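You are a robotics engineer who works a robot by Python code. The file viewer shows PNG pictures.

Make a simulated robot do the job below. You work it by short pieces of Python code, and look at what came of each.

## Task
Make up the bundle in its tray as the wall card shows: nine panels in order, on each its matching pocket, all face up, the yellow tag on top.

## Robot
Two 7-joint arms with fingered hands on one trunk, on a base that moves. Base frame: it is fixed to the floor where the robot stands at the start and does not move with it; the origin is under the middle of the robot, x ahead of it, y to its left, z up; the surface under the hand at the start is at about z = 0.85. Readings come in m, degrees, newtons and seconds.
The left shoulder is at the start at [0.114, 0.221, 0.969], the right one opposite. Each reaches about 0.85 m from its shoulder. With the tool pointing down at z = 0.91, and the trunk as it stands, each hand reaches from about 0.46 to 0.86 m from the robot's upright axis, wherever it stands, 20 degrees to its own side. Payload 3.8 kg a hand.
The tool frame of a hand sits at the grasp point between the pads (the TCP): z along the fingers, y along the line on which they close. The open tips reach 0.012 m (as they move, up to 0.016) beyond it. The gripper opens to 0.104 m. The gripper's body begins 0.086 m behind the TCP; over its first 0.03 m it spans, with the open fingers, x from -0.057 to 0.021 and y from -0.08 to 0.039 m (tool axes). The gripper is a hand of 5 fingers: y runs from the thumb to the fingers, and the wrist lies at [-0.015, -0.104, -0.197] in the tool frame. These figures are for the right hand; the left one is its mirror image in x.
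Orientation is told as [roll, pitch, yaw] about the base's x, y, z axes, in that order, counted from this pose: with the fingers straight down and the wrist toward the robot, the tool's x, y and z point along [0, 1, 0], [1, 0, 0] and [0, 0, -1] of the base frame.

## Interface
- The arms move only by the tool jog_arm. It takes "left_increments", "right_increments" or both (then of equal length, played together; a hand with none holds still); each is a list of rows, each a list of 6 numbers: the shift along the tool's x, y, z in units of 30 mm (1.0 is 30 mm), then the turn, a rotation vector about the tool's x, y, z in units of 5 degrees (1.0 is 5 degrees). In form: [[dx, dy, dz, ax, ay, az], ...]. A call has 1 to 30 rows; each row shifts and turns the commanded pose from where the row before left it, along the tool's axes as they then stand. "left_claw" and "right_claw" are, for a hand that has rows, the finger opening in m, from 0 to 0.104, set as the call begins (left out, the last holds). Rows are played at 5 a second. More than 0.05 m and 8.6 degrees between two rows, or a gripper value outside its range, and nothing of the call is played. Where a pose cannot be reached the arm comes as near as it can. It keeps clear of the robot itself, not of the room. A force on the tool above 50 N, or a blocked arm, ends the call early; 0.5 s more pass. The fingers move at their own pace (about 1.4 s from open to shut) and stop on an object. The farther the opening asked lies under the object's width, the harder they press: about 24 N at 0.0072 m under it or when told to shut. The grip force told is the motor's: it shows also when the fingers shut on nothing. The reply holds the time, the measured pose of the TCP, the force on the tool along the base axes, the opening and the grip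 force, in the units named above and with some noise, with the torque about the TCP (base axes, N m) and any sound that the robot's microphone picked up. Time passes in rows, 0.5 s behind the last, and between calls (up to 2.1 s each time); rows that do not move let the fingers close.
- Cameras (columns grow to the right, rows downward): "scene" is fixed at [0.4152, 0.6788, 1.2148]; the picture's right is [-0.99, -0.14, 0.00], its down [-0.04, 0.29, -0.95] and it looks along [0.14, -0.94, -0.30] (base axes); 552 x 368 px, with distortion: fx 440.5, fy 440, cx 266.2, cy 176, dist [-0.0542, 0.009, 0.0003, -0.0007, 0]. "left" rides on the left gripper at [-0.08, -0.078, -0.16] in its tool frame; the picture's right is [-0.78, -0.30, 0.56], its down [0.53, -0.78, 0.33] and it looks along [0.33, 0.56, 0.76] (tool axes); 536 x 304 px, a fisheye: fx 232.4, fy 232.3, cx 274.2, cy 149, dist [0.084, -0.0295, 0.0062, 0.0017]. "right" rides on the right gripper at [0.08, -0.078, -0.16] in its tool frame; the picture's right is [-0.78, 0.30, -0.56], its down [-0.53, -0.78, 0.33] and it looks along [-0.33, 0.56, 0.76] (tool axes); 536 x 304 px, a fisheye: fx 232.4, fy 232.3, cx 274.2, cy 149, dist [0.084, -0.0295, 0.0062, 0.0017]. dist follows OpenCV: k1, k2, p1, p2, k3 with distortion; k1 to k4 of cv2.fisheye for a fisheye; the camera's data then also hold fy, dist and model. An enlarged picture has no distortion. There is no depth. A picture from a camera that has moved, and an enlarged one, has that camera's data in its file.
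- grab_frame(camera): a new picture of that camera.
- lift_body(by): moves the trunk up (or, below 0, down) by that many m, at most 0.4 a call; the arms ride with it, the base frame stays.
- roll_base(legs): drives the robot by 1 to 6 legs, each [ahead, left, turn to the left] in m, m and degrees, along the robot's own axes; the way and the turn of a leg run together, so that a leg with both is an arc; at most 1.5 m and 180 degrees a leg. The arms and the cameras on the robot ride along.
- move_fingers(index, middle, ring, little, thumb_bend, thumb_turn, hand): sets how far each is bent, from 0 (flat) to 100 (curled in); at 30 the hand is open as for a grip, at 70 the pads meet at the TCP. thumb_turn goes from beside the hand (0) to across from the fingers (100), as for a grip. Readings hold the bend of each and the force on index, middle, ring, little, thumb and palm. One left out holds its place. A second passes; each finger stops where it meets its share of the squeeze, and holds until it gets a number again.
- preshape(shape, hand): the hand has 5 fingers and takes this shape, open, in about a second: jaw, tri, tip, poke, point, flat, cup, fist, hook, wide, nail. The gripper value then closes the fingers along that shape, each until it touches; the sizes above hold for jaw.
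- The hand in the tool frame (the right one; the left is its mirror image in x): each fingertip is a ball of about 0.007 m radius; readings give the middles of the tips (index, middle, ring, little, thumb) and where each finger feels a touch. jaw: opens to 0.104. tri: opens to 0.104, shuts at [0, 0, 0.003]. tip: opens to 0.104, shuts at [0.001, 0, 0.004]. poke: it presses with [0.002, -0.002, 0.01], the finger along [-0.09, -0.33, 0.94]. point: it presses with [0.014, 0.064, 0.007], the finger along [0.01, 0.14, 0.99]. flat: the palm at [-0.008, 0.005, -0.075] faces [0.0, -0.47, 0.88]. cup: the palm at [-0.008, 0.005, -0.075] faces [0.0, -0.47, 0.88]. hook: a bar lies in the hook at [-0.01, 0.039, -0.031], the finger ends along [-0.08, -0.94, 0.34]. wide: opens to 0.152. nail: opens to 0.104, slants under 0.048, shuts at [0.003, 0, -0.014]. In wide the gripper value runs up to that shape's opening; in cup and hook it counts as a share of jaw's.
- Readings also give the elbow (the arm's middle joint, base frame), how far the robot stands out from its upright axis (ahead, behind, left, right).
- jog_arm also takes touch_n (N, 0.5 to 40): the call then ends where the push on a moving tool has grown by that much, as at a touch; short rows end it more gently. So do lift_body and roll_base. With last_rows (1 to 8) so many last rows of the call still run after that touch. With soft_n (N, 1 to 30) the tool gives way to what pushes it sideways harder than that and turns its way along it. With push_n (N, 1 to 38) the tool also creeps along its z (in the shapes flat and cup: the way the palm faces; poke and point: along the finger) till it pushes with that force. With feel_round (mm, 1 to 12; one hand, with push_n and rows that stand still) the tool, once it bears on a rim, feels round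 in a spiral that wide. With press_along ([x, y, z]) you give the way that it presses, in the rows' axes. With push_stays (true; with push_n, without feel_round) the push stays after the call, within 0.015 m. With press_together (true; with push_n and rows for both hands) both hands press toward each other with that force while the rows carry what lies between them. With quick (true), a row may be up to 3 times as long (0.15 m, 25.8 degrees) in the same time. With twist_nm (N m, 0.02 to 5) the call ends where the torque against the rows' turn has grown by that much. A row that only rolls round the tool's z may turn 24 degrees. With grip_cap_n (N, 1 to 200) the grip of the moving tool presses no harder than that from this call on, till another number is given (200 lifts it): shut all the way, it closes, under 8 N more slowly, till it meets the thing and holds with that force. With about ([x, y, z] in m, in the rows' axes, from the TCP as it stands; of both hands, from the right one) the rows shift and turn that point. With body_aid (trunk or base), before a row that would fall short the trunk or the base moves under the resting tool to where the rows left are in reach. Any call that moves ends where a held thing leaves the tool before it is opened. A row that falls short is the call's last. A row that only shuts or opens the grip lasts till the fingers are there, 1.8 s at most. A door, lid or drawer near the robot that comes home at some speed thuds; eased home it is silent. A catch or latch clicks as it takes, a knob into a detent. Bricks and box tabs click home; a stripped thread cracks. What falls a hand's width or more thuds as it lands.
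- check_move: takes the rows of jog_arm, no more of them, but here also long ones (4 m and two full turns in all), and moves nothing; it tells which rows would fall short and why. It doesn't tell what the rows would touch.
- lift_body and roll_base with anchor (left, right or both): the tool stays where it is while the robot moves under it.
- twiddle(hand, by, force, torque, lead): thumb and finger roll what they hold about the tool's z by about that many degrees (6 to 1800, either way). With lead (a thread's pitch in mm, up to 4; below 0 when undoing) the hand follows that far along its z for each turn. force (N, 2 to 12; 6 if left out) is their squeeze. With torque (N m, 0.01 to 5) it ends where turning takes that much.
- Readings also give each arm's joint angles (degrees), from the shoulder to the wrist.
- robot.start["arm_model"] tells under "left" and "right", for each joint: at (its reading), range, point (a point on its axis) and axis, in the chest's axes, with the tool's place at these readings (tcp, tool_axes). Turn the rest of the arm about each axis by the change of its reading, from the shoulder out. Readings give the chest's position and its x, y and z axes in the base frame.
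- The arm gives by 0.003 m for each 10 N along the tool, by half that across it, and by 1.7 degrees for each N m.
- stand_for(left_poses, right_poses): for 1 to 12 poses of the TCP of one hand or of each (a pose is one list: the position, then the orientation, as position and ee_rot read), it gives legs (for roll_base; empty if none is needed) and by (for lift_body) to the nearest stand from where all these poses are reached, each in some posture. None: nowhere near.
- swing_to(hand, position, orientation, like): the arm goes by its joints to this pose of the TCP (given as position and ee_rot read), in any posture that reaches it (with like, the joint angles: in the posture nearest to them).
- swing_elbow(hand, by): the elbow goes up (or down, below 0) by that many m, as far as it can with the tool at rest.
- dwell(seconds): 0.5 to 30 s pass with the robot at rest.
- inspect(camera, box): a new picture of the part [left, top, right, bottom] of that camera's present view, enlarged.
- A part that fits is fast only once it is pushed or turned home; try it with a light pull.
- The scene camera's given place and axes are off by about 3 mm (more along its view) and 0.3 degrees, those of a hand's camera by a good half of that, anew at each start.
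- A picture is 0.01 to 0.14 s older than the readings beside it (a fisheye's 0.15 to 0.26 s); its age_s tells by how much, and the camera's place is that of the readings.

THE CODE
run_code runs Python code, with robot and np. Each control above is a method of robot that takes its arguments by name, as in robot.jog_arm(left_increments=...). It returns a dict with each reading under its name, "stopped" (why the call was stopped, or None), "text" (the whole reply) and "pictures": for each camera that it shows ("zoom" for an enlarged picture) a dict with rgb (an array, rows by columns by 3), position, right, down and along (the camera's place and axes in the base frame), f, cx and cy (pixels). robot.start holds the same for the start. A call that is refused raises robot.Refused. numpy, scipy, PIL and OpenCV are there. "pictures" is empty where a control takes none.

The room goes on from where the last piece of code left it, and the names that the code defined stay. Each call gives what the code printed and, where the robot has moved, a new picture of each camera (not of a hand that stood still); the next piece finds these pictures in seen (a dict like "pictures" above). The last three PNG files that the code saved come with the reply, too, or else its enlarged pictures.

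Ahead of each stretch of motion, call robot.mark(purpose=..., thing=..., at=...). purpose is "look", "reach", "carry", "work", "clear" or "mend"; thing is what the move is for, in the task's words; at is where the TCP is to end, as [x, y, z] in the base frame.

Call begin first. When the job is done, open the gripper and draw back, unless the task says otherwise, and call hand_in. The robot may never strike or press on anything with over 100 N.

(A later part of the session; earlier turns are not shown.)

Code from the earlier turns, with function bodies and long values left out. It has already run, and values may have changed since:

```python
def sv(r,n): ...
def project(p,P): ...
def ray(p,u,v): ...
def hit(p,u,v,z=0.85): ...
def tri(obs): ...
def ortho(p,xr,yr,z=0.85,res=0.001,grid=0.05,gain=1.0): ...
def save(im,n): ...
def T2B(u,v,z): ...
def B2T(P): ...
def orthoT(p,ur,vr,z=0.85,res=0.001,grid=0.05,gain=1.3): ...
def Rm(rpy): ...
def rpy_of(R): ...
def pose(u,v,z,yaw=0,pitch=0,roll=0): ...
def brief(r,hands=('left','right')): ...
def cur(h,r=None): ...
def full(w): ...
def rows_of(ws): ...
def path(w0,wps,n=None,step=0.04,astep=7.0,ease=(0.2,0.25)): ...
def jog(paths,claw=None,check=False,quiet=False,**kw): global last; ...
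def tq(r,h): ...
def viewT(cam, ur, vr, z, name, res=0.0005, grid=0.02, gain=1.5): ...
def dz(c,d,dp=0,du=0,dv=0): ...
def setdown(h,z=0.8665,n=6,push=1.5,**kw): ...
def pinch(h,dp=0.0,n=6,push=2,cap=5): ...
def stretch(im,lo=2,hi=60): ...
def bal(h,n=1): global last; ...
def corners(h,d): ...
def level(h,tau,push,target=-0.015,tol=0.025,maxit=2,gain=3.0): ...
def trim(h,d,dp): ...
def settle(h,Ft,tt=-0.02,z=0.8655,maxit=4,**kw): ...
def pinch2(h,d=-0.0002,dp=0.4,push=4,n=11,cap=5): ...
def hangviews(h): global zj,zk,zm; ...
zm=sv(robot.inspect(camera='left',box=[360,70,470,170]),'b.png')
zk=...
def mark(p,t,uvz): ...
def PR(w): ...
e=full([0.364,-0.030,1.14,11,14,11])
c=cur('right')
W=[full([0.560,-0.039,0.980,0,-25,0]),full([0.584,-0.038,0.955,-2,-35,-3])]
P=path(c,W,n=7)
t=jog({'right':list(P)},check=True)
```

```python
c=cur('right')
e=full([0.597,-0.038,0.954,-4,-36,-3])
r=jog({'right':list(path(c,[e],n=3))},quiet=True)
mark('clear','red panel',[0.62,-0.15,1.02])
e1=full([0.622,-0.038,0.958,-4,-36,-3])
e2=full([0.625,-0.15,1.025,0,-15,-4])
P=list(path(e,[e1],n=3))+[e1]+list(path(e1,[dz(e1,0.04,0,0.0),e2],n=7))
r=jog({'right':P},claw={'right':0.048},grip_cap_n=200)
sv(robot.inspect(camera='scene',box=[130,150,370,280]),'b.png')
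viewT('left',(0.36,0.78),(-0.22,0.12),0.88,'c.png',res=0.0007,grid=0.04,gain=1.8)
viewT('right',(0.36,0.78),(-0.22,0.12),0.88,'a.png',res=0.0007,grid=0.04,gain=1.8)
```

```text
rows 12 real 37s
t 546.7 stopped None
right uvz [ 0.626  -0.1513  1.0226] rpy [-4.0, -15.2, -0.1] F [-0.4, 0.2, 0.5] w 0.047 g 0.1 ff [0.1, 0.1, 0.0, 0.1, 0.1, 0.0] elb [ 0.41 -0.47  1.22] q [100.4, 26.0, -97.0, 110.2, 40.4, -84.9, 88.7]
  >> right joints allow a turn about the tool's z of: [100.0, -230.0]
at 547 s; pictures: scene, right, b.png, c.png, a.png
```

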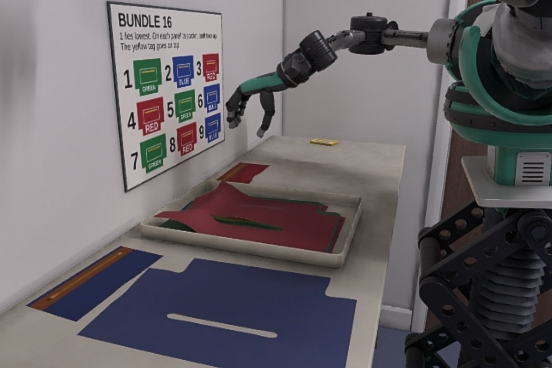

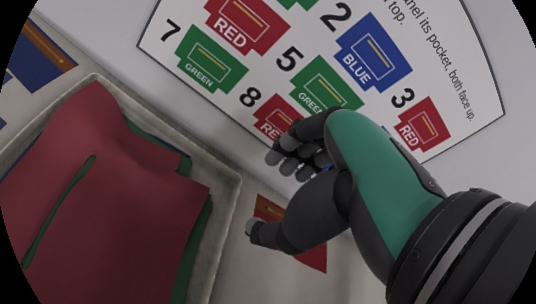

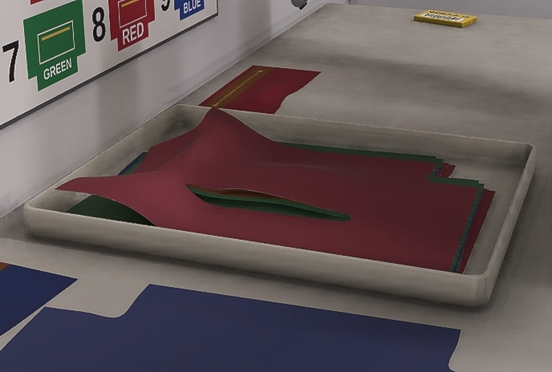

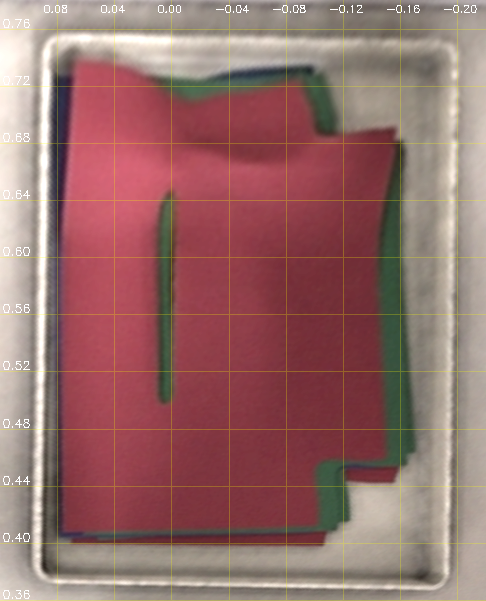

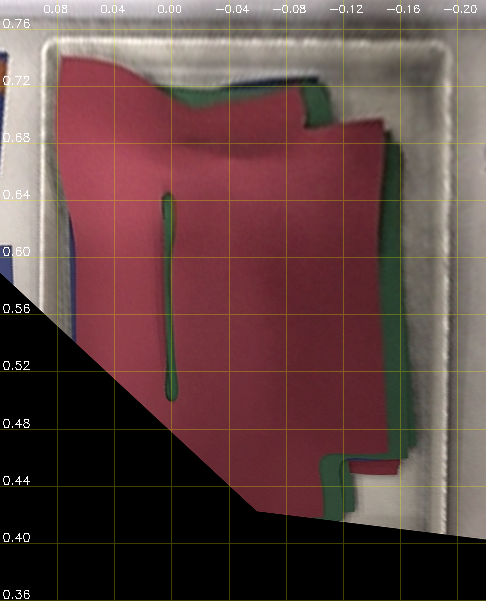

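```python
viewT('left',(0.62,0.80),(-0.49,-0.21),0.853,'c.png',res=0.0005,grid=0.02,gain=1.8)
c=cur('right')
e=full([0.708,-0.350,0.880,0,0.1,0])
mark('reach','red pocket',[0.708,-0.350,0.863])
P=path(c,[full([0.68,-0.30,0.97,0,-5,-1]),e],n=10)
r=jog({'right':list(P)+[e]},claw={'right':0.040})
viewT('right',(0.62,0.80),(-0.49,-0.21),0.853,'a.png',res=0.0005,grid=0.02,gain=2.0)
sv(robot.inspect(camera='scene',box=[208,150,280,195]),'b.png')
```

```text
rows 11 real 14s
t 549.1 stopped None
right uvz [ 0.7045 -0.351   0.8834] rpy [0.0, 0.2, 0.1] F [1.3, 0.1, -0.1] w 0.0404 g 0.0 ff [0.0, 0.0, 0.0, 0.0, 0.0, 0.0] elb [ 0.35 -0.56  1.17] q [87.7, 46.7, -100.1, 89.3, 52.7, -51.1, 59.3]
  >> right joints allow a turn about the tool's z of: [110.0, -100.0]
at 549 s; pictures: scene, right, c.png, a.png, b.png
```

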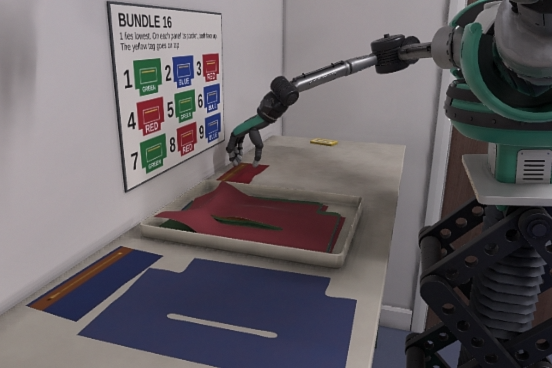

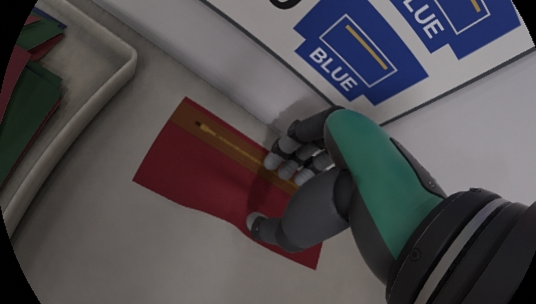

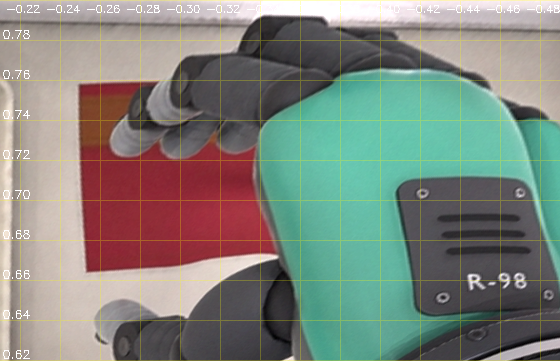

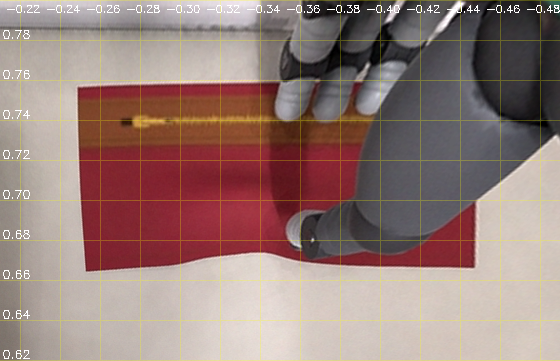

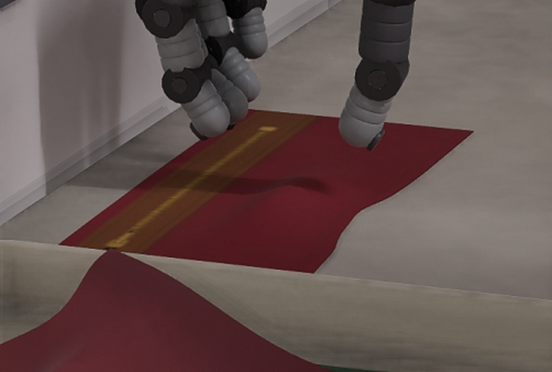

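```python
c=cur('right')
e=full([0.7065,-0.347,0.864,0.5,0.05,0])
r=jog({'right':list(path(c,[e],n=4))+[e]*5},push_n=2.0)
tq(r,'right'); print(cur('right')); t,F=bal('right')
if t<-0.045: t,F=trim('right',-0.0001,-0.22)
elif t>0.04: t,F=trim('right',-0.0001,0.22)
if -0.05<t<0.045 and 1<F<4.5:
    c=cur('right')
    r=jog({'right':[c]*9},claw={'right':0.0},grip_cap_n=5,push_n=1.8)
    tq(r,'right'); print(cur('right'))
viewT('right',(0.62,0.80),(-0.49,-0.21),0.853,'a.png',res=0.0005,grid=0.02,gain=2.0)
sv(robot.inspect(camera='scene',box=[208,150,280,195]),'b.png')
```

```text
rows 9 real 13s
t 551.2 stopped None
right uvz [ 0.7074 -0.349   0.8628] rpy [-0.1, 0.1, 0.1] F [-0.1, -0.4, 1.6] w 0.0414 g 0.0 ff [0.0, 0.0, 0.0, 0.0, 0.0, 0.0] elb [ 0.36 -0.56  1.16] q [85.3, 45.0, -100.2, 87.1, 50.6, -49.5, 60.5]
  >> left_mean force: [0.12, -0.16, 0.21]
  >> right_mean force: [0.25, -0.6, 3.32]
  >> right joints allow a turn about the tool's z of: [110.0, -90.0]
  tau(uvz) [0.003 0.041 0.   ] F(uvz) [-0.03 -0.41  1.6 ] tips [[27.4, 3.8], [27.0, 4.5], [-28.0, 3.9]]
[ 0.70742289 -0.34898229  0.8628      0.1         0.1        -0.1       ]
tau_v [np.float64(0.041), np.float64(0.025)] Fz [1.6, 1.22] pitch 0.1
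rows 8 real 19s
t 554.2 stopped None
right uvz [ 0.7076 -0.3475  0.8645] rpy [0.1, -0.2, 0.2] F [-1.1, 0.1, 4.0] w 0.0 g 5.5 ff [0.0, 0.0, 0.0, 0.1, 0.1, 0.0] elb [ 0.36 -0.56  1.16] q [85.4, 45.1, -100.0, 87.3, 50.6, -49.7, 60.5]
  >> left_mean force: [-0.07, -0.12, -0.04]
  >> right_mean force: [-0.14, -0.02, 3.21]
  >> right joints allow a turn about the tool's z of: [110.0, -90.0]
  tau(uvz) [-0.006 -0.021  0.   ] F(uvz) [-1.1  -0.09  4.  ] tips [[4.9, 5.5], [4.0, 5.2], [-8.8, 3.9]]
[ 0.70757876 -0.34753463  0.8645      0.2        -0.2         0.1       ]
at 554 s; pictures: scene, right, a.png, b.png
```

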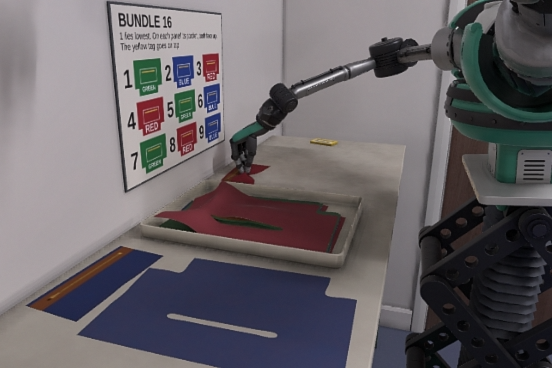

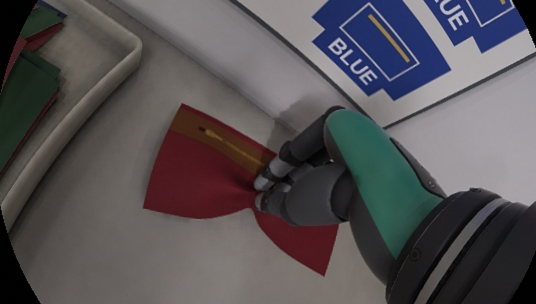

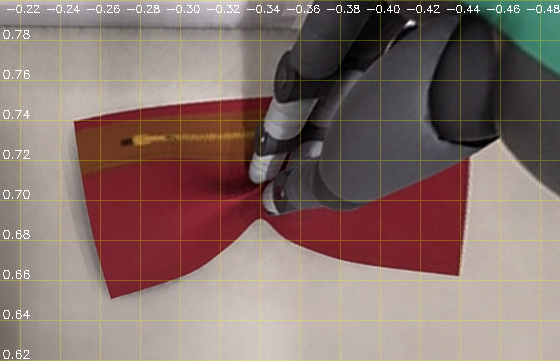

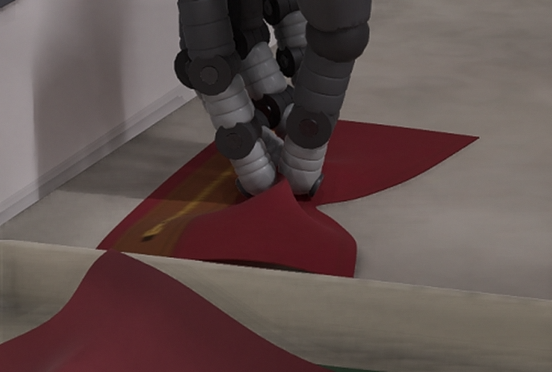

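```python
c=cur('right'); c0=dz(c,-0.0008)
mark('carry','red pocket',[0.565,-0.032,0.942])
e=full([0.564,-0.020,0.975,97,-13,0])
P=path(c0,[dz(c,0.025,0,-0.002),full([0.695,-0.335,0.95,8,0,0]),full([0.65,-0.26,1.0,36,0,0]),full([0.595,-0.11,1.005,75,-5,0]),e],n=22)
t=jog({'right':list(P)},check=True); print(t[:100])
r=jog({'right':list(P)+[P[-1]]})
zs=robot.inspect(camera='scene',box=[190,150,320,237])['pictures']['zoom']; save(zs['rgb'],'a.png')
zl=robot.inspect(camera='left',box=[380,60,520,200])['pictures']['zoom']; save(np.clip(zl['rgb']*1.7,0,255).astype(np.uint8),'b.png')
viewT('left',(0.36,0.78),(-0.22,0.12),0.92,'c.png',res=0.0007,grid=0.04,gain=1.8)
```

```text
every row is in reach
right fingertips at the last pose, as now bent (base frame): [[0.545, -0.109, 
rows 23 real 35s
t 559.1 stopped None
right uvz [ 0.5637 -0.0212  0.9725] rpy [0.4, -12.5, 96.8] F [-0.4, 0.3, 0.1] w 0.0 g 4.8 ff [0.0, 0.1, 0.0, 0.0, 0.0, 0.1] elb [ 0.41 -0.44  1.14] q [80.8, 18.3, -81.1, 80.4, 109.9, -53.7, -46.6]
  >> right joints allow a turn about the tool's z of: [200.0, -70.0]
at 559 s; pictures: scene, right, a.png, b.png, c.png
```

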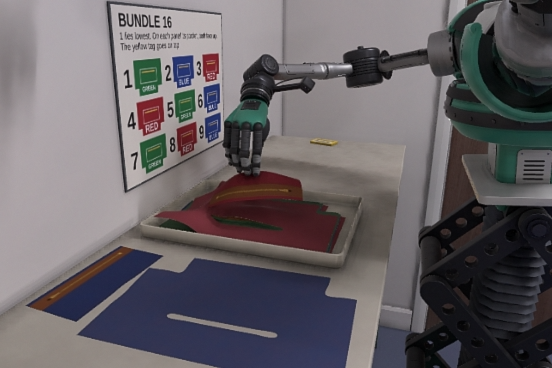

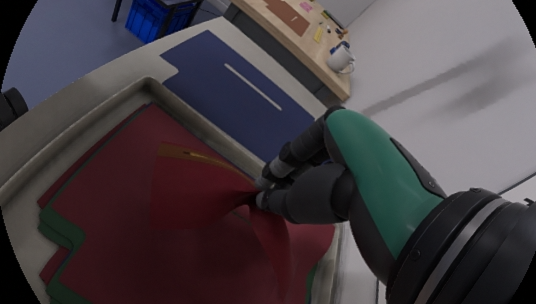

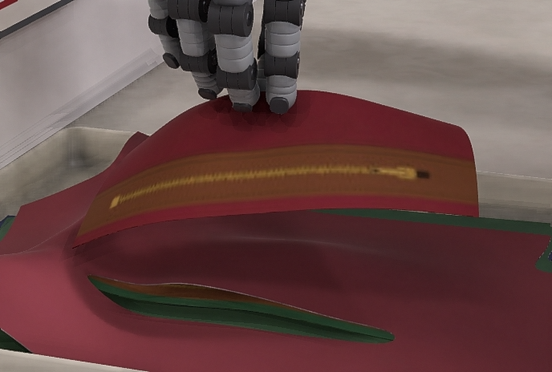

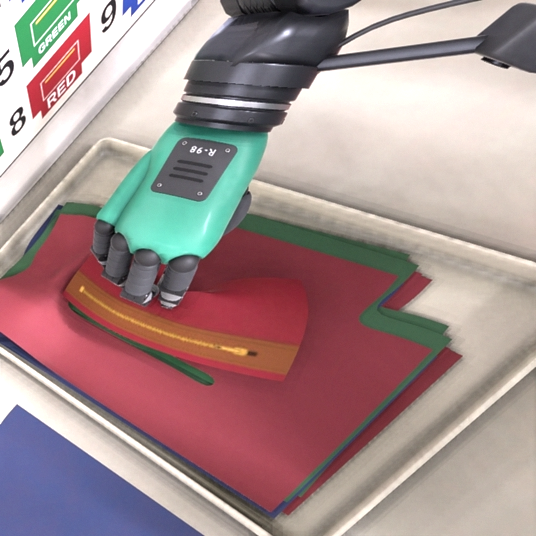

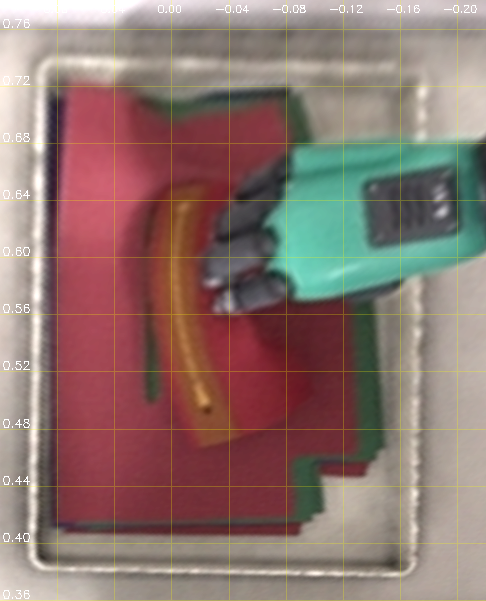

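```python
corners('right',{'zipnear':[(zs,479,218),(zl,284,381)],'zipfar':[(zs,72,249),(zl,63,296)],'slitfar':[(zs,88,277),(zl,68,303)],'slitnear':[(zs,394,339),(zl,214,383)]})
```

```text
zipnear [ 0.465 -0.013  0.927] [-0.099  0.008 -0.046] [0.0009 0.0009]
zipfar [0.654 0.001 0.894] [ 0.091  0.023 -0.079] [0.0025 0.0025]
slitfar [0.648 0.002 0.881] [ 0.084  0.023 -0.092] [0.0013 0.0013]
slitnear [ 0.5   -0.001  0.869] [-0.064  0.02  -0.104] [0.001 0.001]
at 559 s; pictures: none, as the robot has not moved
```

```python
c=cur('right')
e=full([0.563,-0.031,0.943,96,-17,-11])
P=path(c,[full([0.563,-0.024,0.964,96,-16,-8]),e],n=6)
t=jog({'right':list(P)},check=True); print(t[:300])
if t.startswith('every row'):
    r=jog({'right':list(P)+[e]})
    sv(robot.inspect(camera='scene',box=[190,150,320,237]),'a.png')
    viewT('left',(0.36,0.78),(-0.22,0.12),0.895,'c.png',res=0.0007,grid=0.04,gain=1.8)
```

```text
every row is in reach
right fingertips at the last pose, as now bent (base frame): [[0.545, -0.118, 0.94], [0.562, -0.122, 0.942], [0.577, -0.128, 0.948], [0.589, -0.132, 0.963], [0.552, -0.131, 0.938]]
rows 7 real 14s
t 560.8 stopped None
right uvz [ 0.5623 -0.0316  0.9447] rpy [-11.1, -17.5, 96.5] F [0.2, -0.1, 0.5] w 0.0 g 5.3 ff [0.1, 0.0, 0.0, 0.1, 0.1, 0.0] elb [ 0.39 -0.48  1.11] q [76.5, 26.8, -84.1, 92.7, 101.2, -37.9, -47.1]
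  >> right joints allow a turn about the tool's z of: [10.0, -140.0]
at 561 s; pictures: scene, right, a.png, c.png
```

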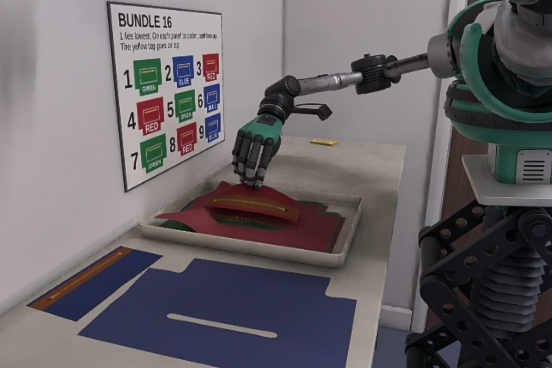

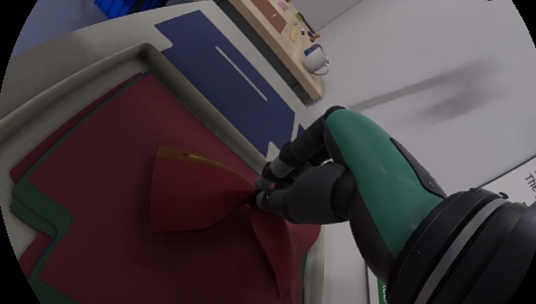

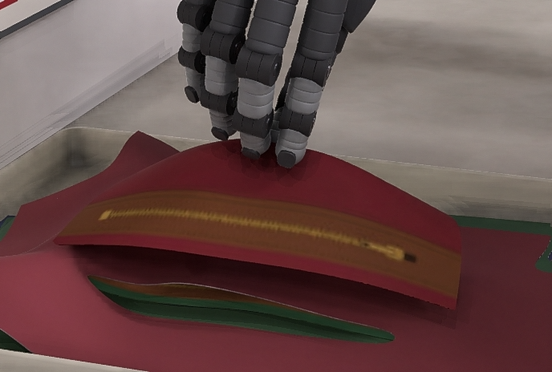

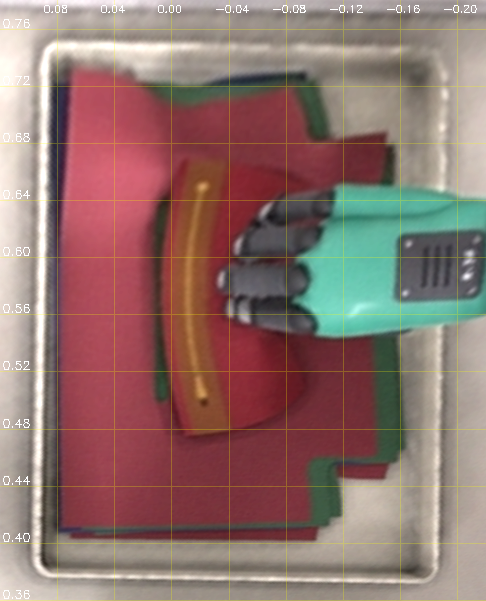

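```python
c=cur('right')
e=full([0.561,-0.028,0.939,96.5,-17.5,-11])
r=jog({'right':list(path(c,[e],n=2))},quiet=True)
mark('clear','red pocket',[0.575,-0.35,1.20])
e2=full([0.565,-0.14,1.02,72,-8,-5])
P=[e,e,e,e]+list(path(e,[dz(e,0.025),e2],n=7))
r=jog({'right':P},claw={'right':0.048},grip_cap_n=200)
sv(robot.inspect(camera='scene',box=[130,150,370,280]),'b.png')
viewT('left',(0.36,0.78),(-0.22,0.12),0.886,'c.png',res=0.0007,grid=0.04,gain=1.8)
viewT('left',(0.30,0.80),(0.08,0.44),0.853,'a.png',res=0.0008,grid=0.02,gain=1.6)
```

```text
rows 11 real 32s
t 565.8 stopped None
right uvz [ 0.5655 -0.1387  1.0193] rpy [-5.3, -8.0, 72.1] F [0.0, 0.2, 0.1] w 0.0453 g 0.0 ff [0.1, 0.0, 0.0, 0.0, 0.0, 0.0] elb [ 0.37 -0.55  1.19] q [92.5, 43.6, -87.7, 110.2, 87.9, -45.9, -6.3]
  >> right joints allow a turn about the tool's z of: [160.0, -170.0]
at 566 s; pictures: scene, right, b.png, c.png, a.png
```

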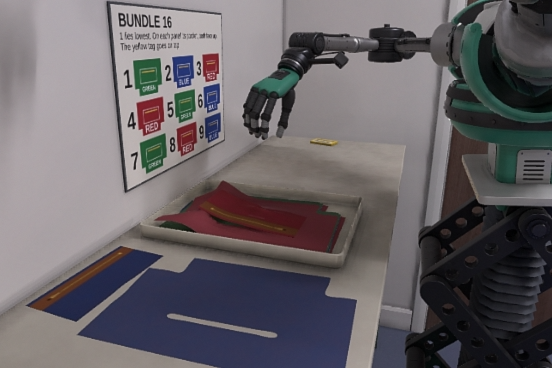

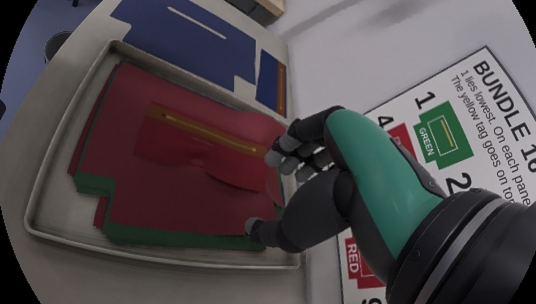

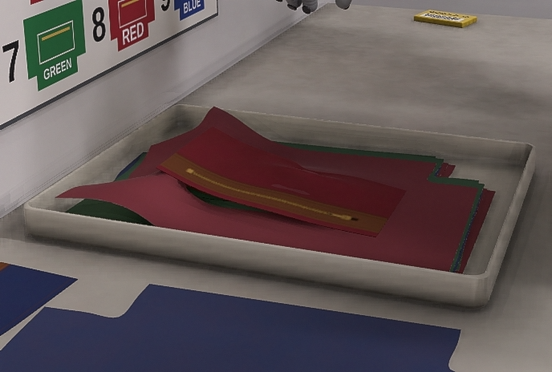

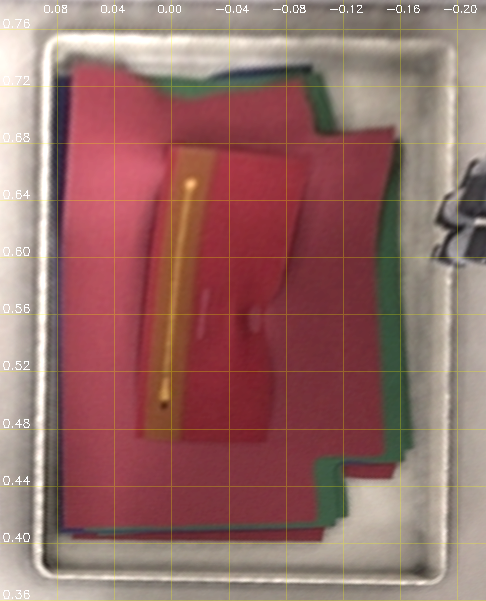

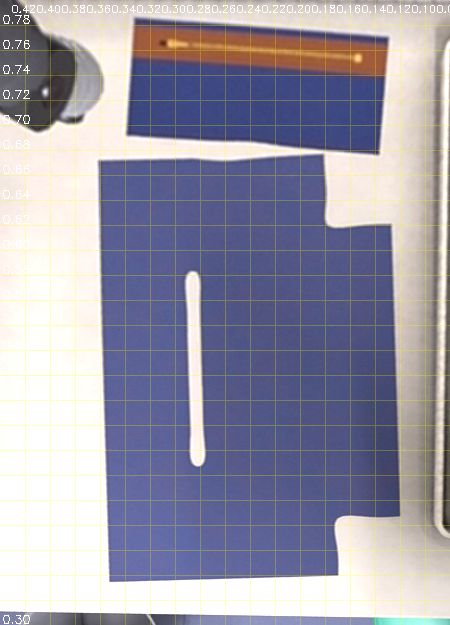

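```python
cl=cur('left'); cr=cur('right')
el=full([0.622,0.25,0.878,1,-0.3,0])
er=full([0.575,-0.35,1.20,18,0,0])
mark('reach','blue panel',[0.622,0.25,0.863])
Pl=path(cl,[full([0.605,0.245,1.02,-5,0,0]),el],n=16)
Pr=path(cr,[er],n=16)
r=jog({'left':list(Pl)+[el],'right':list(Pr)+[er]},claw={'left':0.058})
c=cur('left')
e=full([0.622,0.25,0.864,1,-0.35,0])
r=jog({'left':list(path(c,[e],n=3))+[e]*6},push_n=4.0)
tq(r,'left'); print(cur('left')); print(bal('left'))
viewT('left',(0.52,0.74),(0.10,0.40),0.853,'a.png',res=0.0005,grid=0.02,gain=2.0)
```

```text
rows 17 real 21s
t 569.4 stopped None
left uvz [0.6229 0.2525 0.8773] rpy [0.3, -0.2, 0.7] F [-0.2, -1.1, 0.7] w 0.0559 g 0.0 ff [0.1, 0.1, 0.1, 0.0, 0.0, 0.1] elb [0.22 0.35 1.2 ] q [103.0, 76.1, -121.0, 97.8, 64.7, -34.3, 37.9]
right uvz [ 0.5757 -0.3478  1.2019] rpy [0.0, 0.1, 17.9] F [-0.1, 0.1, 0.8] w 0.0453 g 0.0 ff [0.1, 0.0, 0.0, 0.0, 0.0, 0.0] elb [ 0.28 -0.62  1.26] q [113.9, 63.0, -78.5, 111.8, 88.9, -82.0, 33.3]
  >> left joints allow a turn about the tool's z of: [10.0, -170.0]
  >> right joints allow a turn about the tool's z of: [140.0, -120.0]
rows 9 real 17s
t 571.7 stopped None
left uvz [0.6221 0.2504 0.8623] rpy [-0.2, -0.3, 1.2] F [1.0, 1.1, 4.6] w 0.0596 g 0.1 ff [0.0, 0.1, 0.1, 0.0, 0.0, 0.0] elb [0.23 0.34 1.2 ] q [100.5, 75.0, -121.0, 96.9, 62.6, -32.1, 40.8]
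  >> left_mean force: [0.13, 0.61, 4.97]
  >> right_mean force: [-0.07, -0.15, -0.22]
  >> left joints allow a turn about the tool's z of: [10.0, -160.0]
  tau(uvz) [ 0.032  0.107 -0.04 ] F(uvz) [0.8  1.25 4.6 ] tips [[35.7, 4.9], [35.7, 3.5], [-37.3, 4.1]]
[ 0.6220509   0.25043332  0.8623      1.2        -0.3        -0.2       ]
tau_v [np.float64(0.107), np.float64(-0.057)] Fz [4.6, 3.78] pitch -0.7
(np.float64(0.02481444294465078), 3.78)
at 572 s; pictures: scene, right, left, a.png
```

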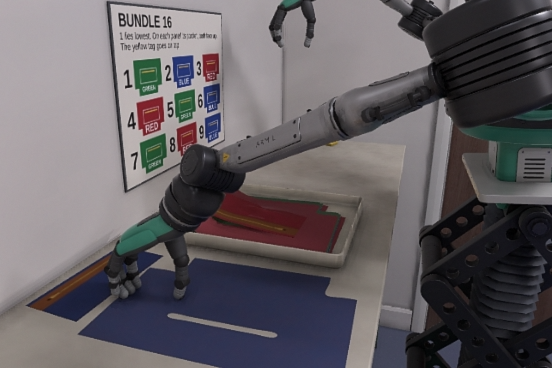

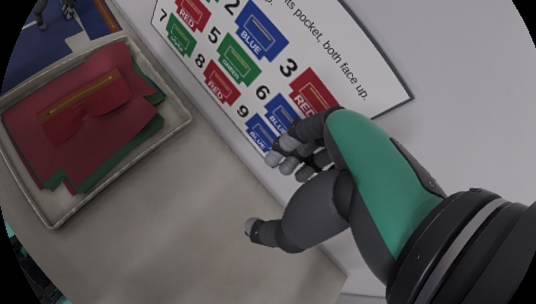

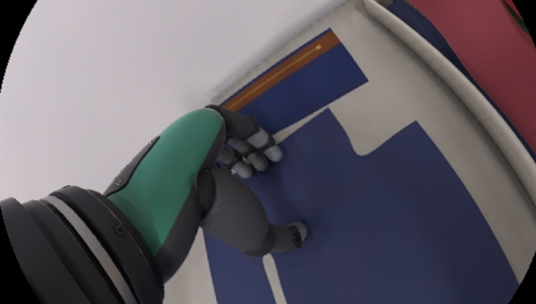

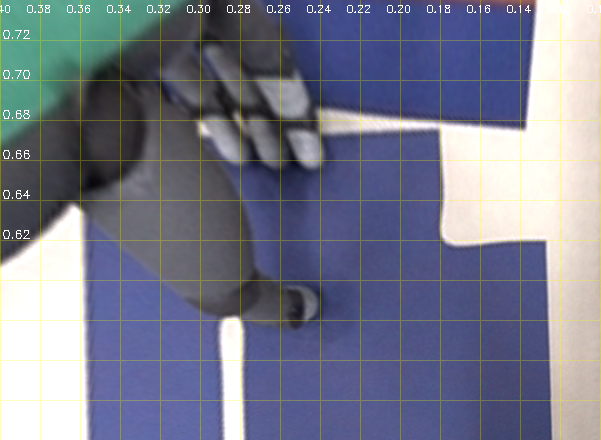

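```python
c=cur('left')
r=jog({'left':[c]+[dz(c,-0.0002,-0.06)]*2},quiet=True); tq(r,'left')
c=cur('left')
r=jog({'left':[c]*10},claw={'left':0.0},grip_cap_n=5,push_n=4.2)
tq(r,'left'); print(cur('left'))
viewT('left',(0.52,0.74),(0.10,0.40),0.853,'a.png',res=0.0005,grid=0.02,gain=2.0)
sv(robot.inspect(camera='scene',box=[50,240,230,360]),'b.png')
```

```text
tau(uvz) [-0.017  0.159  0.02 ] F(uvz) [0.67 1.43 4.5 ] tips [[35.7, 4.9], [36.5, 3.9], [-37.1, 3.2]]
rows 9 real 22s
t 575.0 stopped None
left uvz [0.6232 0.2487 0.8633] rpy [-0.2, -0.4, 1.3] F [0.4, 0.6, 5.2] w 0.0 g 0.0 ff [0.0, 0.0, 0.0, 0.1, 0.0, 0.1] elb [0.23 0.34 1.2 ] q [100.5, 75.1, -120.8, 97.1, 62.3, -32.1, 41.0]
  >> left_mean force: [-0.48, -0.07, 4.52]
  >> right_mean force: [-0.02, 0.12, -0.09]
  >> left joints allow a turn about the tool's z of: [10.0, -160.0]
  tau(uvz) [-0.008 -0.012  0.01 ] F(uvz) [0.29 0.66 5.2 ] tips [[4.7, 5.9], [6.6, 5.9], [-15.8, 4.5]]
[ 0.62316262  0.24869721  0.8633      1.3        -0.4        -0.2       ]
at 575 s; pictures: scene, left, a.png, b.png
```

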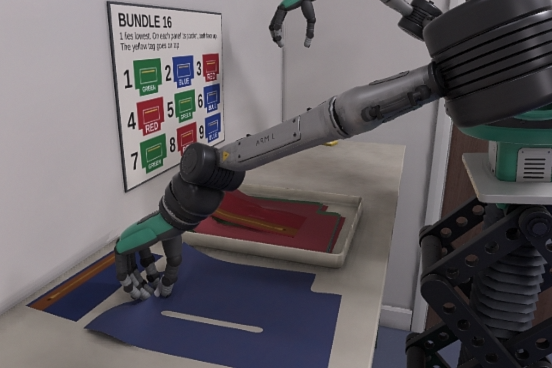

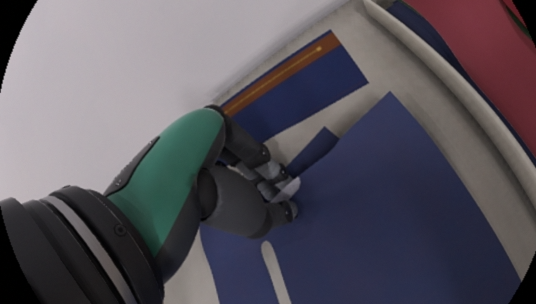

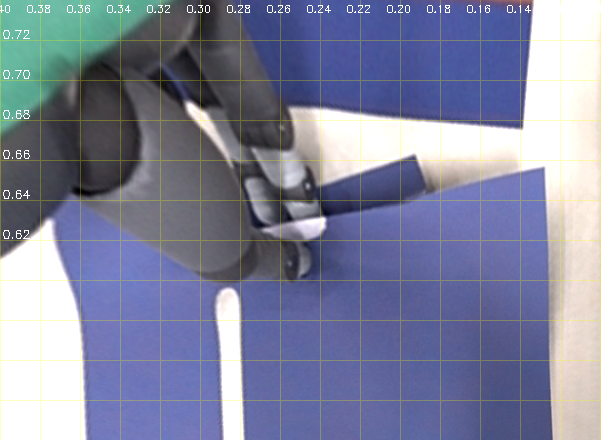

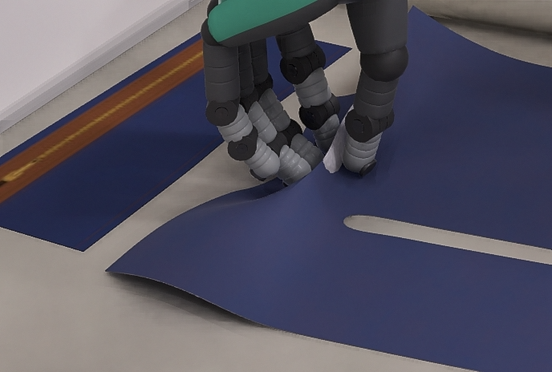

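```python
c=cur('left'); c0=dz(c,-0.0012)
mark('carry','blue panel',[0.632,-0.04,0.955])
e=full([0.595,0.249,0.95,0,2,0])
P=[c0,dz(c0,0.001),dz(c0,0.002),dz(c0,0.003)]+list(path(dz(c0,0.003),[full([0.619,0.249,0.895,1,0.4,0]),e],n=6))[1:]
r=jog({'left':list(P)})
tq(r,'left')
sv(robot.inspect(camera='scene',box=[40,170,370,368]),'b.png')
```

```text
rows 9 real 22s
t 577.8 stopped None
left uvz [0.5933 0.2504 0.9478] rpy [0.5, 1.9, -0.2] F [-0.3, 0.2, 0.7] w 0.0 g 4.6 ff [0.1, 0.0, 0.1, 0.0, 0.0, 0.0] elb [0.19 0.36 1.21] q [108.3, 84.6, -113.6, 106.8, 71.3, -48.2, 29.3]
  >> left joints allow a turn about the tool's z of: [170.0, -160.0]
  tau(uvz) [ 0.059  0.01  -0.04 ] F(uvz) [-0.33  0.15  0.7 ] tips [[2.8, 3.8], [3.9, 3.8], [-12.2, 3.4]]
at 578 s; pictures: scene, left, b.png
```

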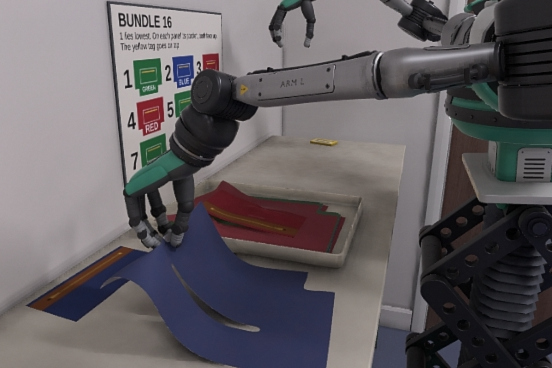

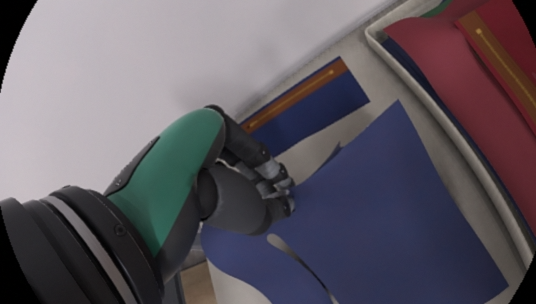

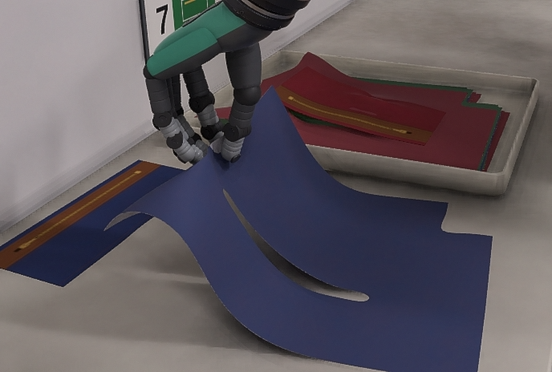

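```python
c=cur('left')
e=full([0.368,-0.036,1.18,-11,15,-5])
P=path(c,[full([0.525,0.249,1.06,0,6,0]),full([0.435,0.245,1.17,0,10,0]),full([0.39,0.16,1.195,-3,12,-2]),e],n=22)
t=jog({'left':list(P)},check=True); print(t[:100])
if t.startswith('every row'):
    r=jog({'left':list(P)+[e]})
    hangviews('left')
    zr=robot.inspect(camera='right',box=[0,130,90,250])['pictures']['zoom']; save(np.clip(zr['rgb']*1.5,0,255).astype(np.uint8),'b.png')
```

```text
every row is in reach
left fingertips at the last pose, as now bent (base frame): [[0.358, -0.105, 1
rows 23 real 44s
t 582.5 stopped None
left uvz [ 0.3699 -0.0362  1.1813] rpy [-5.5, 15.0, -11.1] F [0.4, 0.4, -0.1] w 0.0 g 4.4 ff [0.1, 0.0, 0.0, 0.0, 0.0, 0.1] elb [0.25 0.32 1.31] q [136.1, 62.7, -86.8, 137.7, 114.1, -88.9, 69.3]
  >> left joints allow a turn about the tool's z of: [180.0, -130.0]
at 583 s; pictures: scene, left, a.png, c.png, b.png
```

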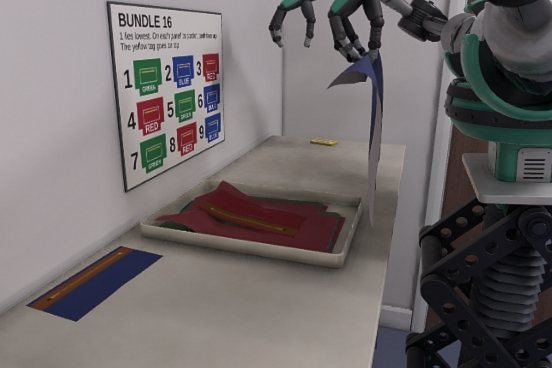

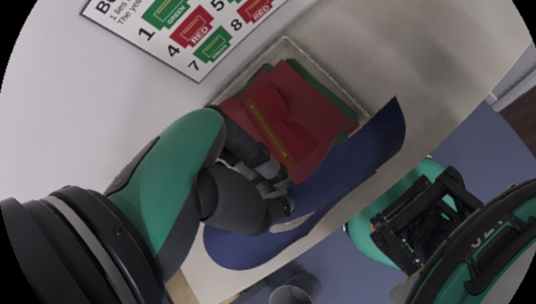

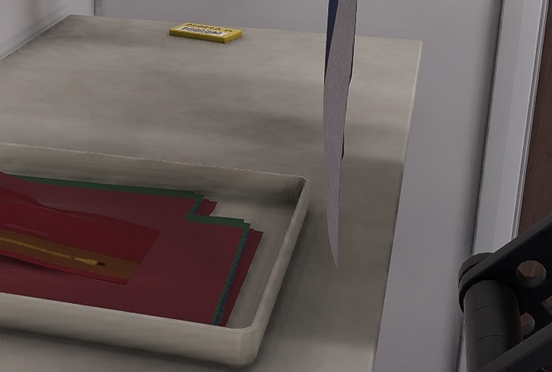

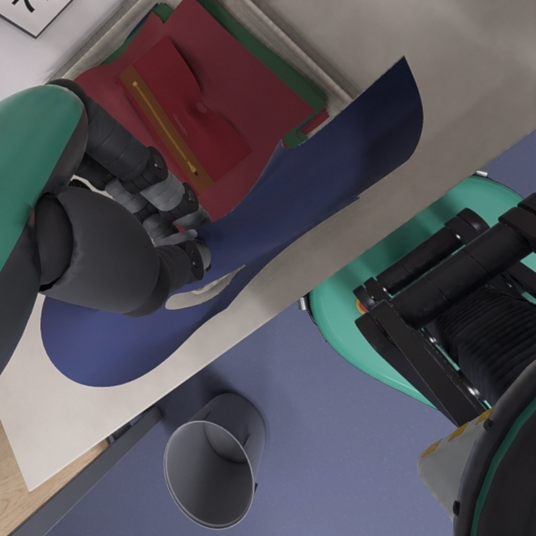

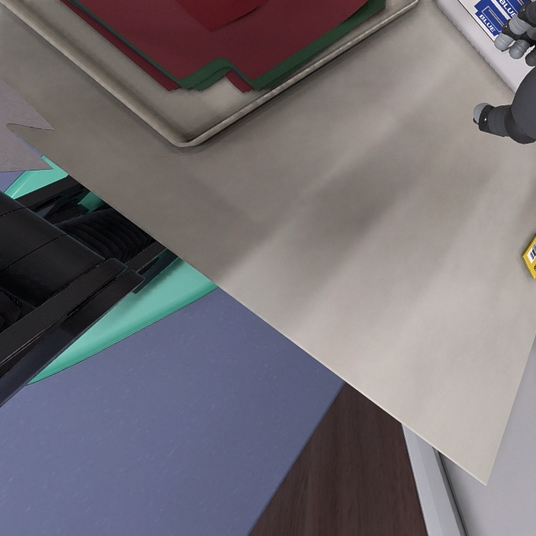

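```python
corners('left',{'BL':[(zk,337,274),(zm,226,309)],'tab':[(zr,52,170),(zm,359,197),(zk,343,156)]})
for z_ in (0.90,0.91,0.92):
    print(z_,'BLscene',np.round(B2T(hit(zk,337,274,z_)),3),'BR',np.round(B2T(hit(zr,53,130,z_)),3))
```

```text
BL [0.336 0.058 0.911] [-0.034  0.094 -0.27 ] [0.0059 0.0059]
tab [ 0.337 -0.139  0.923] [-0.033 -0.103 -0.259] [0.0224 0.0184 0.0055]
0.9 BLscene [0.331 0.034 0.9  ] BR [ 0.331 -0.113  0.9  ]
0.91 BLscene [0.33  0.056 0.91 ] BR [ 0.334 -0.117  0.91 ]
0.92 BLscene [0.329 0.079 0.92 ] BR [ 0.338 -0.121  0.92 ]
at 583 s; pictures: none, as the robot has not moved
```

```python
c=cur('left')
W=[full([0.376,-0.036,1.133,-11,16,-5]),full([0.422,-0.036,1.116,-9,13,-3]),full([0.474,-0.036,1.078,-6,8,0]),full([0.523,-0.037,1.03,-3,1,0]),full([0.565,-0.037,1.005,-1,-8,2])]
P=path(c,W,n=18)
t=jog({'left':list(P)},check=True); print(t[:100])
if t.startswith('every row'):
    r=jog({'left':list(P)+[W[-1]]})
    sv(robot.inspect(camera='scene',box=[170,80,410,280]),'b.png')
    viewT('right',(0.30,0.78),(-0.22,0.12),0.872,'c.png',res=0.0007,grid=0.04,gain=1.8)
    viewT('left',(0.30,0.62),(-0.22,0.12),0.872,'a.png',res=0.0007,grid=0.04,gain=1.8)
```

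```text
every row is in reach
left fingertips at the last pose, as now bent (base frame): [[0.553, -0.138, 1
rows 19 real 53s
t 588.1 stopped None
left uvz [ 0.5648 -0.0363  1.0066] rpy [2.2, -7.9, -0.7] F [-0.4, -1.1, -0.4] w 0.0 g 5.0 ff [0.0, 0.0, 0.0, 0.0, 0.0, 0.1] elb [0.33 0.27 1.26] q [112.8, 50.3, -112.1, 129.7, 47.5, -72.2, 88.2]
  >> left joints allow a turn about the tool's z of: [230.0, -100.0]
at 588 s; pictures: scene, left, b.png, c.png, a.png
```

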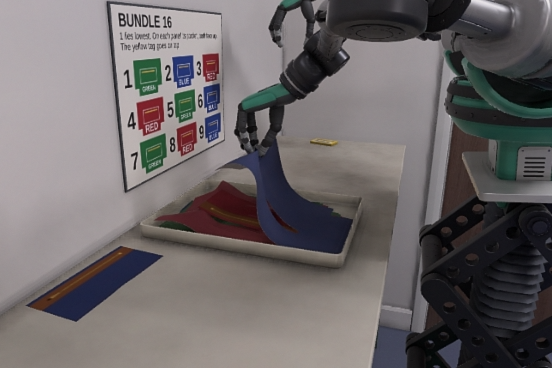

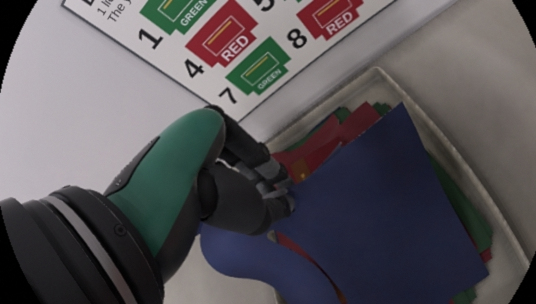

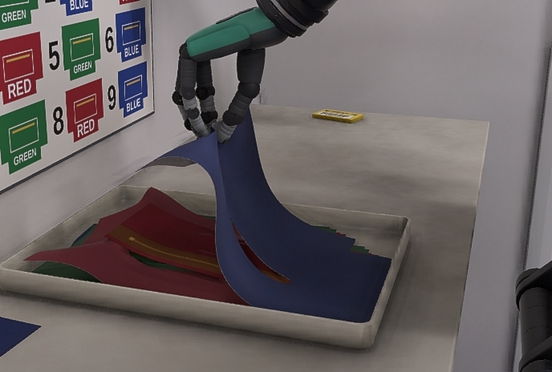

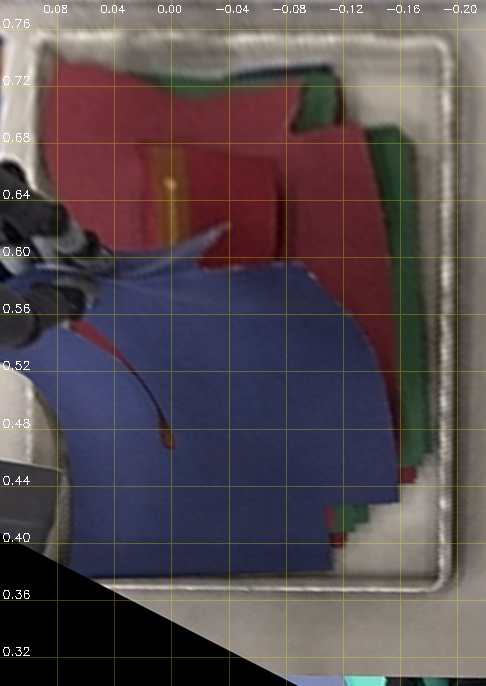

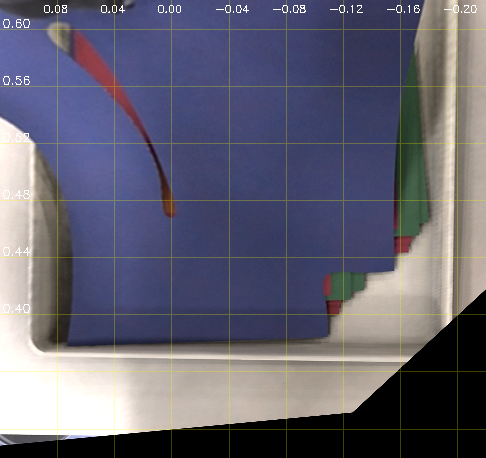

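```python
c=cur('left')
W=[full([0.602,-0.040,0.982,0,-20,6]),full([0.628,-0.042,0.957,0,-33,10])]
P=path(c,W,n=9)
t=jog({'left':list(P)},check=True); print(t[:100])
r=jog({'left':list(P)+[W[-1]]})
sv(robot.inspect(camera='scene',box=[130,120,370,280]),'b.png')
viewT('right',(0.34,0.78),(-0.22,0.12),0.872,'c.png',res=0.0007,grid=0.04,gain=1.8)
```

```text
every row is in reach
left fingertips at the last pose, as now bent (base frame): [[0.616, -0.154, 0
rows 10 real 40s
t 590.6 stopped None
left uvz [ 0.6292 -0.0415  0.9583] rpy [10.0, -33.2, -0.1] F [-0.3, -0.5, 0.6] w 0.0 g 4.8 ff [0.0, 0.0, 0.0, 0.0, 0.0, 0.1] elb [0.38 0.23 1.21] q [100.6, 37.7, -121.1, 121.4, 7.6, -84.3, 106.6]
  >> left joints allow a turn about the tool's z of: [70.0, -80.0]
at 591 s; pictures: scene, left, b.png, c.png
```

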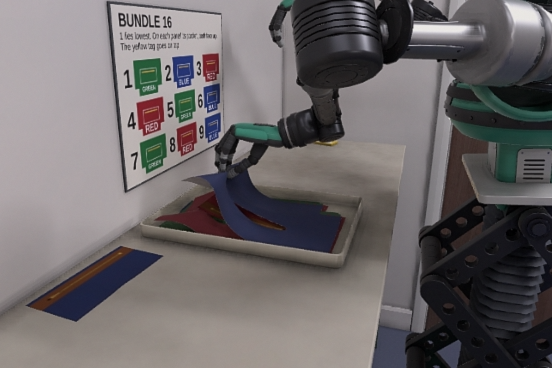

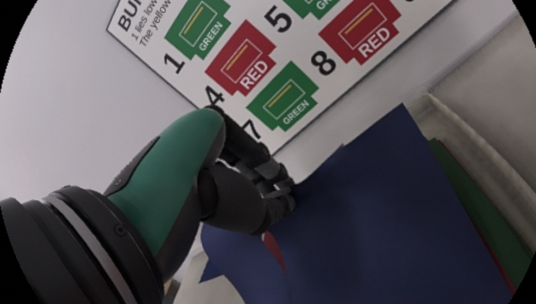

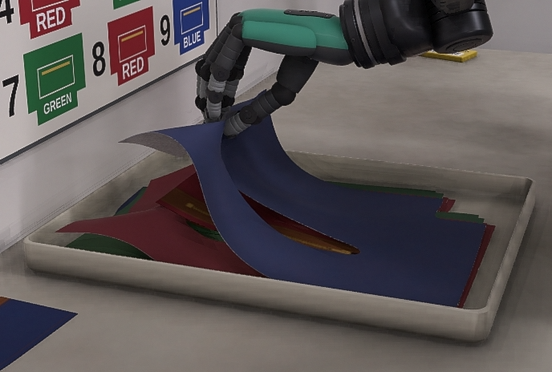

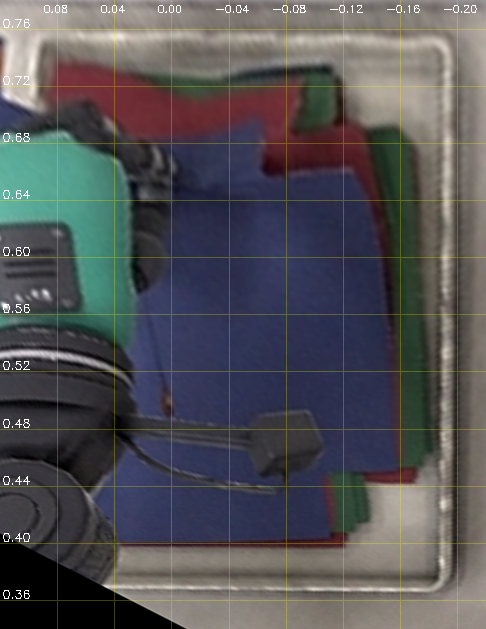

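```python
c=cur('left')
e=c.copy(); e[2]=0.950; e[0]=0.636; e[1]=-0.043
r=jog({'left':list(path(c,[e],n=2))},quiet=True)
mark('clear','blue panel',[0.64,0.08,1.025])
e2=full([0.64,0.08,1.025,0,-15,4])
r=jog({'left':[e,e,e,e]+list(path(e,[dz(e,0.035,0,-0.003),e2],n=7))},claw={'left':0.042},grip_cap_n=200)
sv(robot.inspect(camera='scene',box=[130,150,370,280]),'b.png')
viewT('right',(0.36,0.78),(-0.22,0.12),0.882,'c.png',res=0.0007,grid=0.04,gain=1.8)
viewT('left',(0.36,0.78),(-0.22,0.12),0.882,'a.png',res=0.0007,grid=0.04,gain=1.8)
```

```text
rows 11 real 48s
t 594.8 stopped None
left uvz [0.6385 0.081  1.0246] rpy [3.4, -14.9, 0.1] F [0.5, 0.0, -0.1] w 0.0404 g 0.0 ff [0.0, 0.0, 0.0, 0.0, 0.0, 0.1] elb [0.27 0.32 1.25] q [119.5, 65.3, -118.9, 121.8, 43.7, -57.5, 72.9]
  >> left joints allow a turn about the tool's z of: [210.0, -120.0]
at 595 s; pictures: scene, left, b.png, c.png, a.png
```

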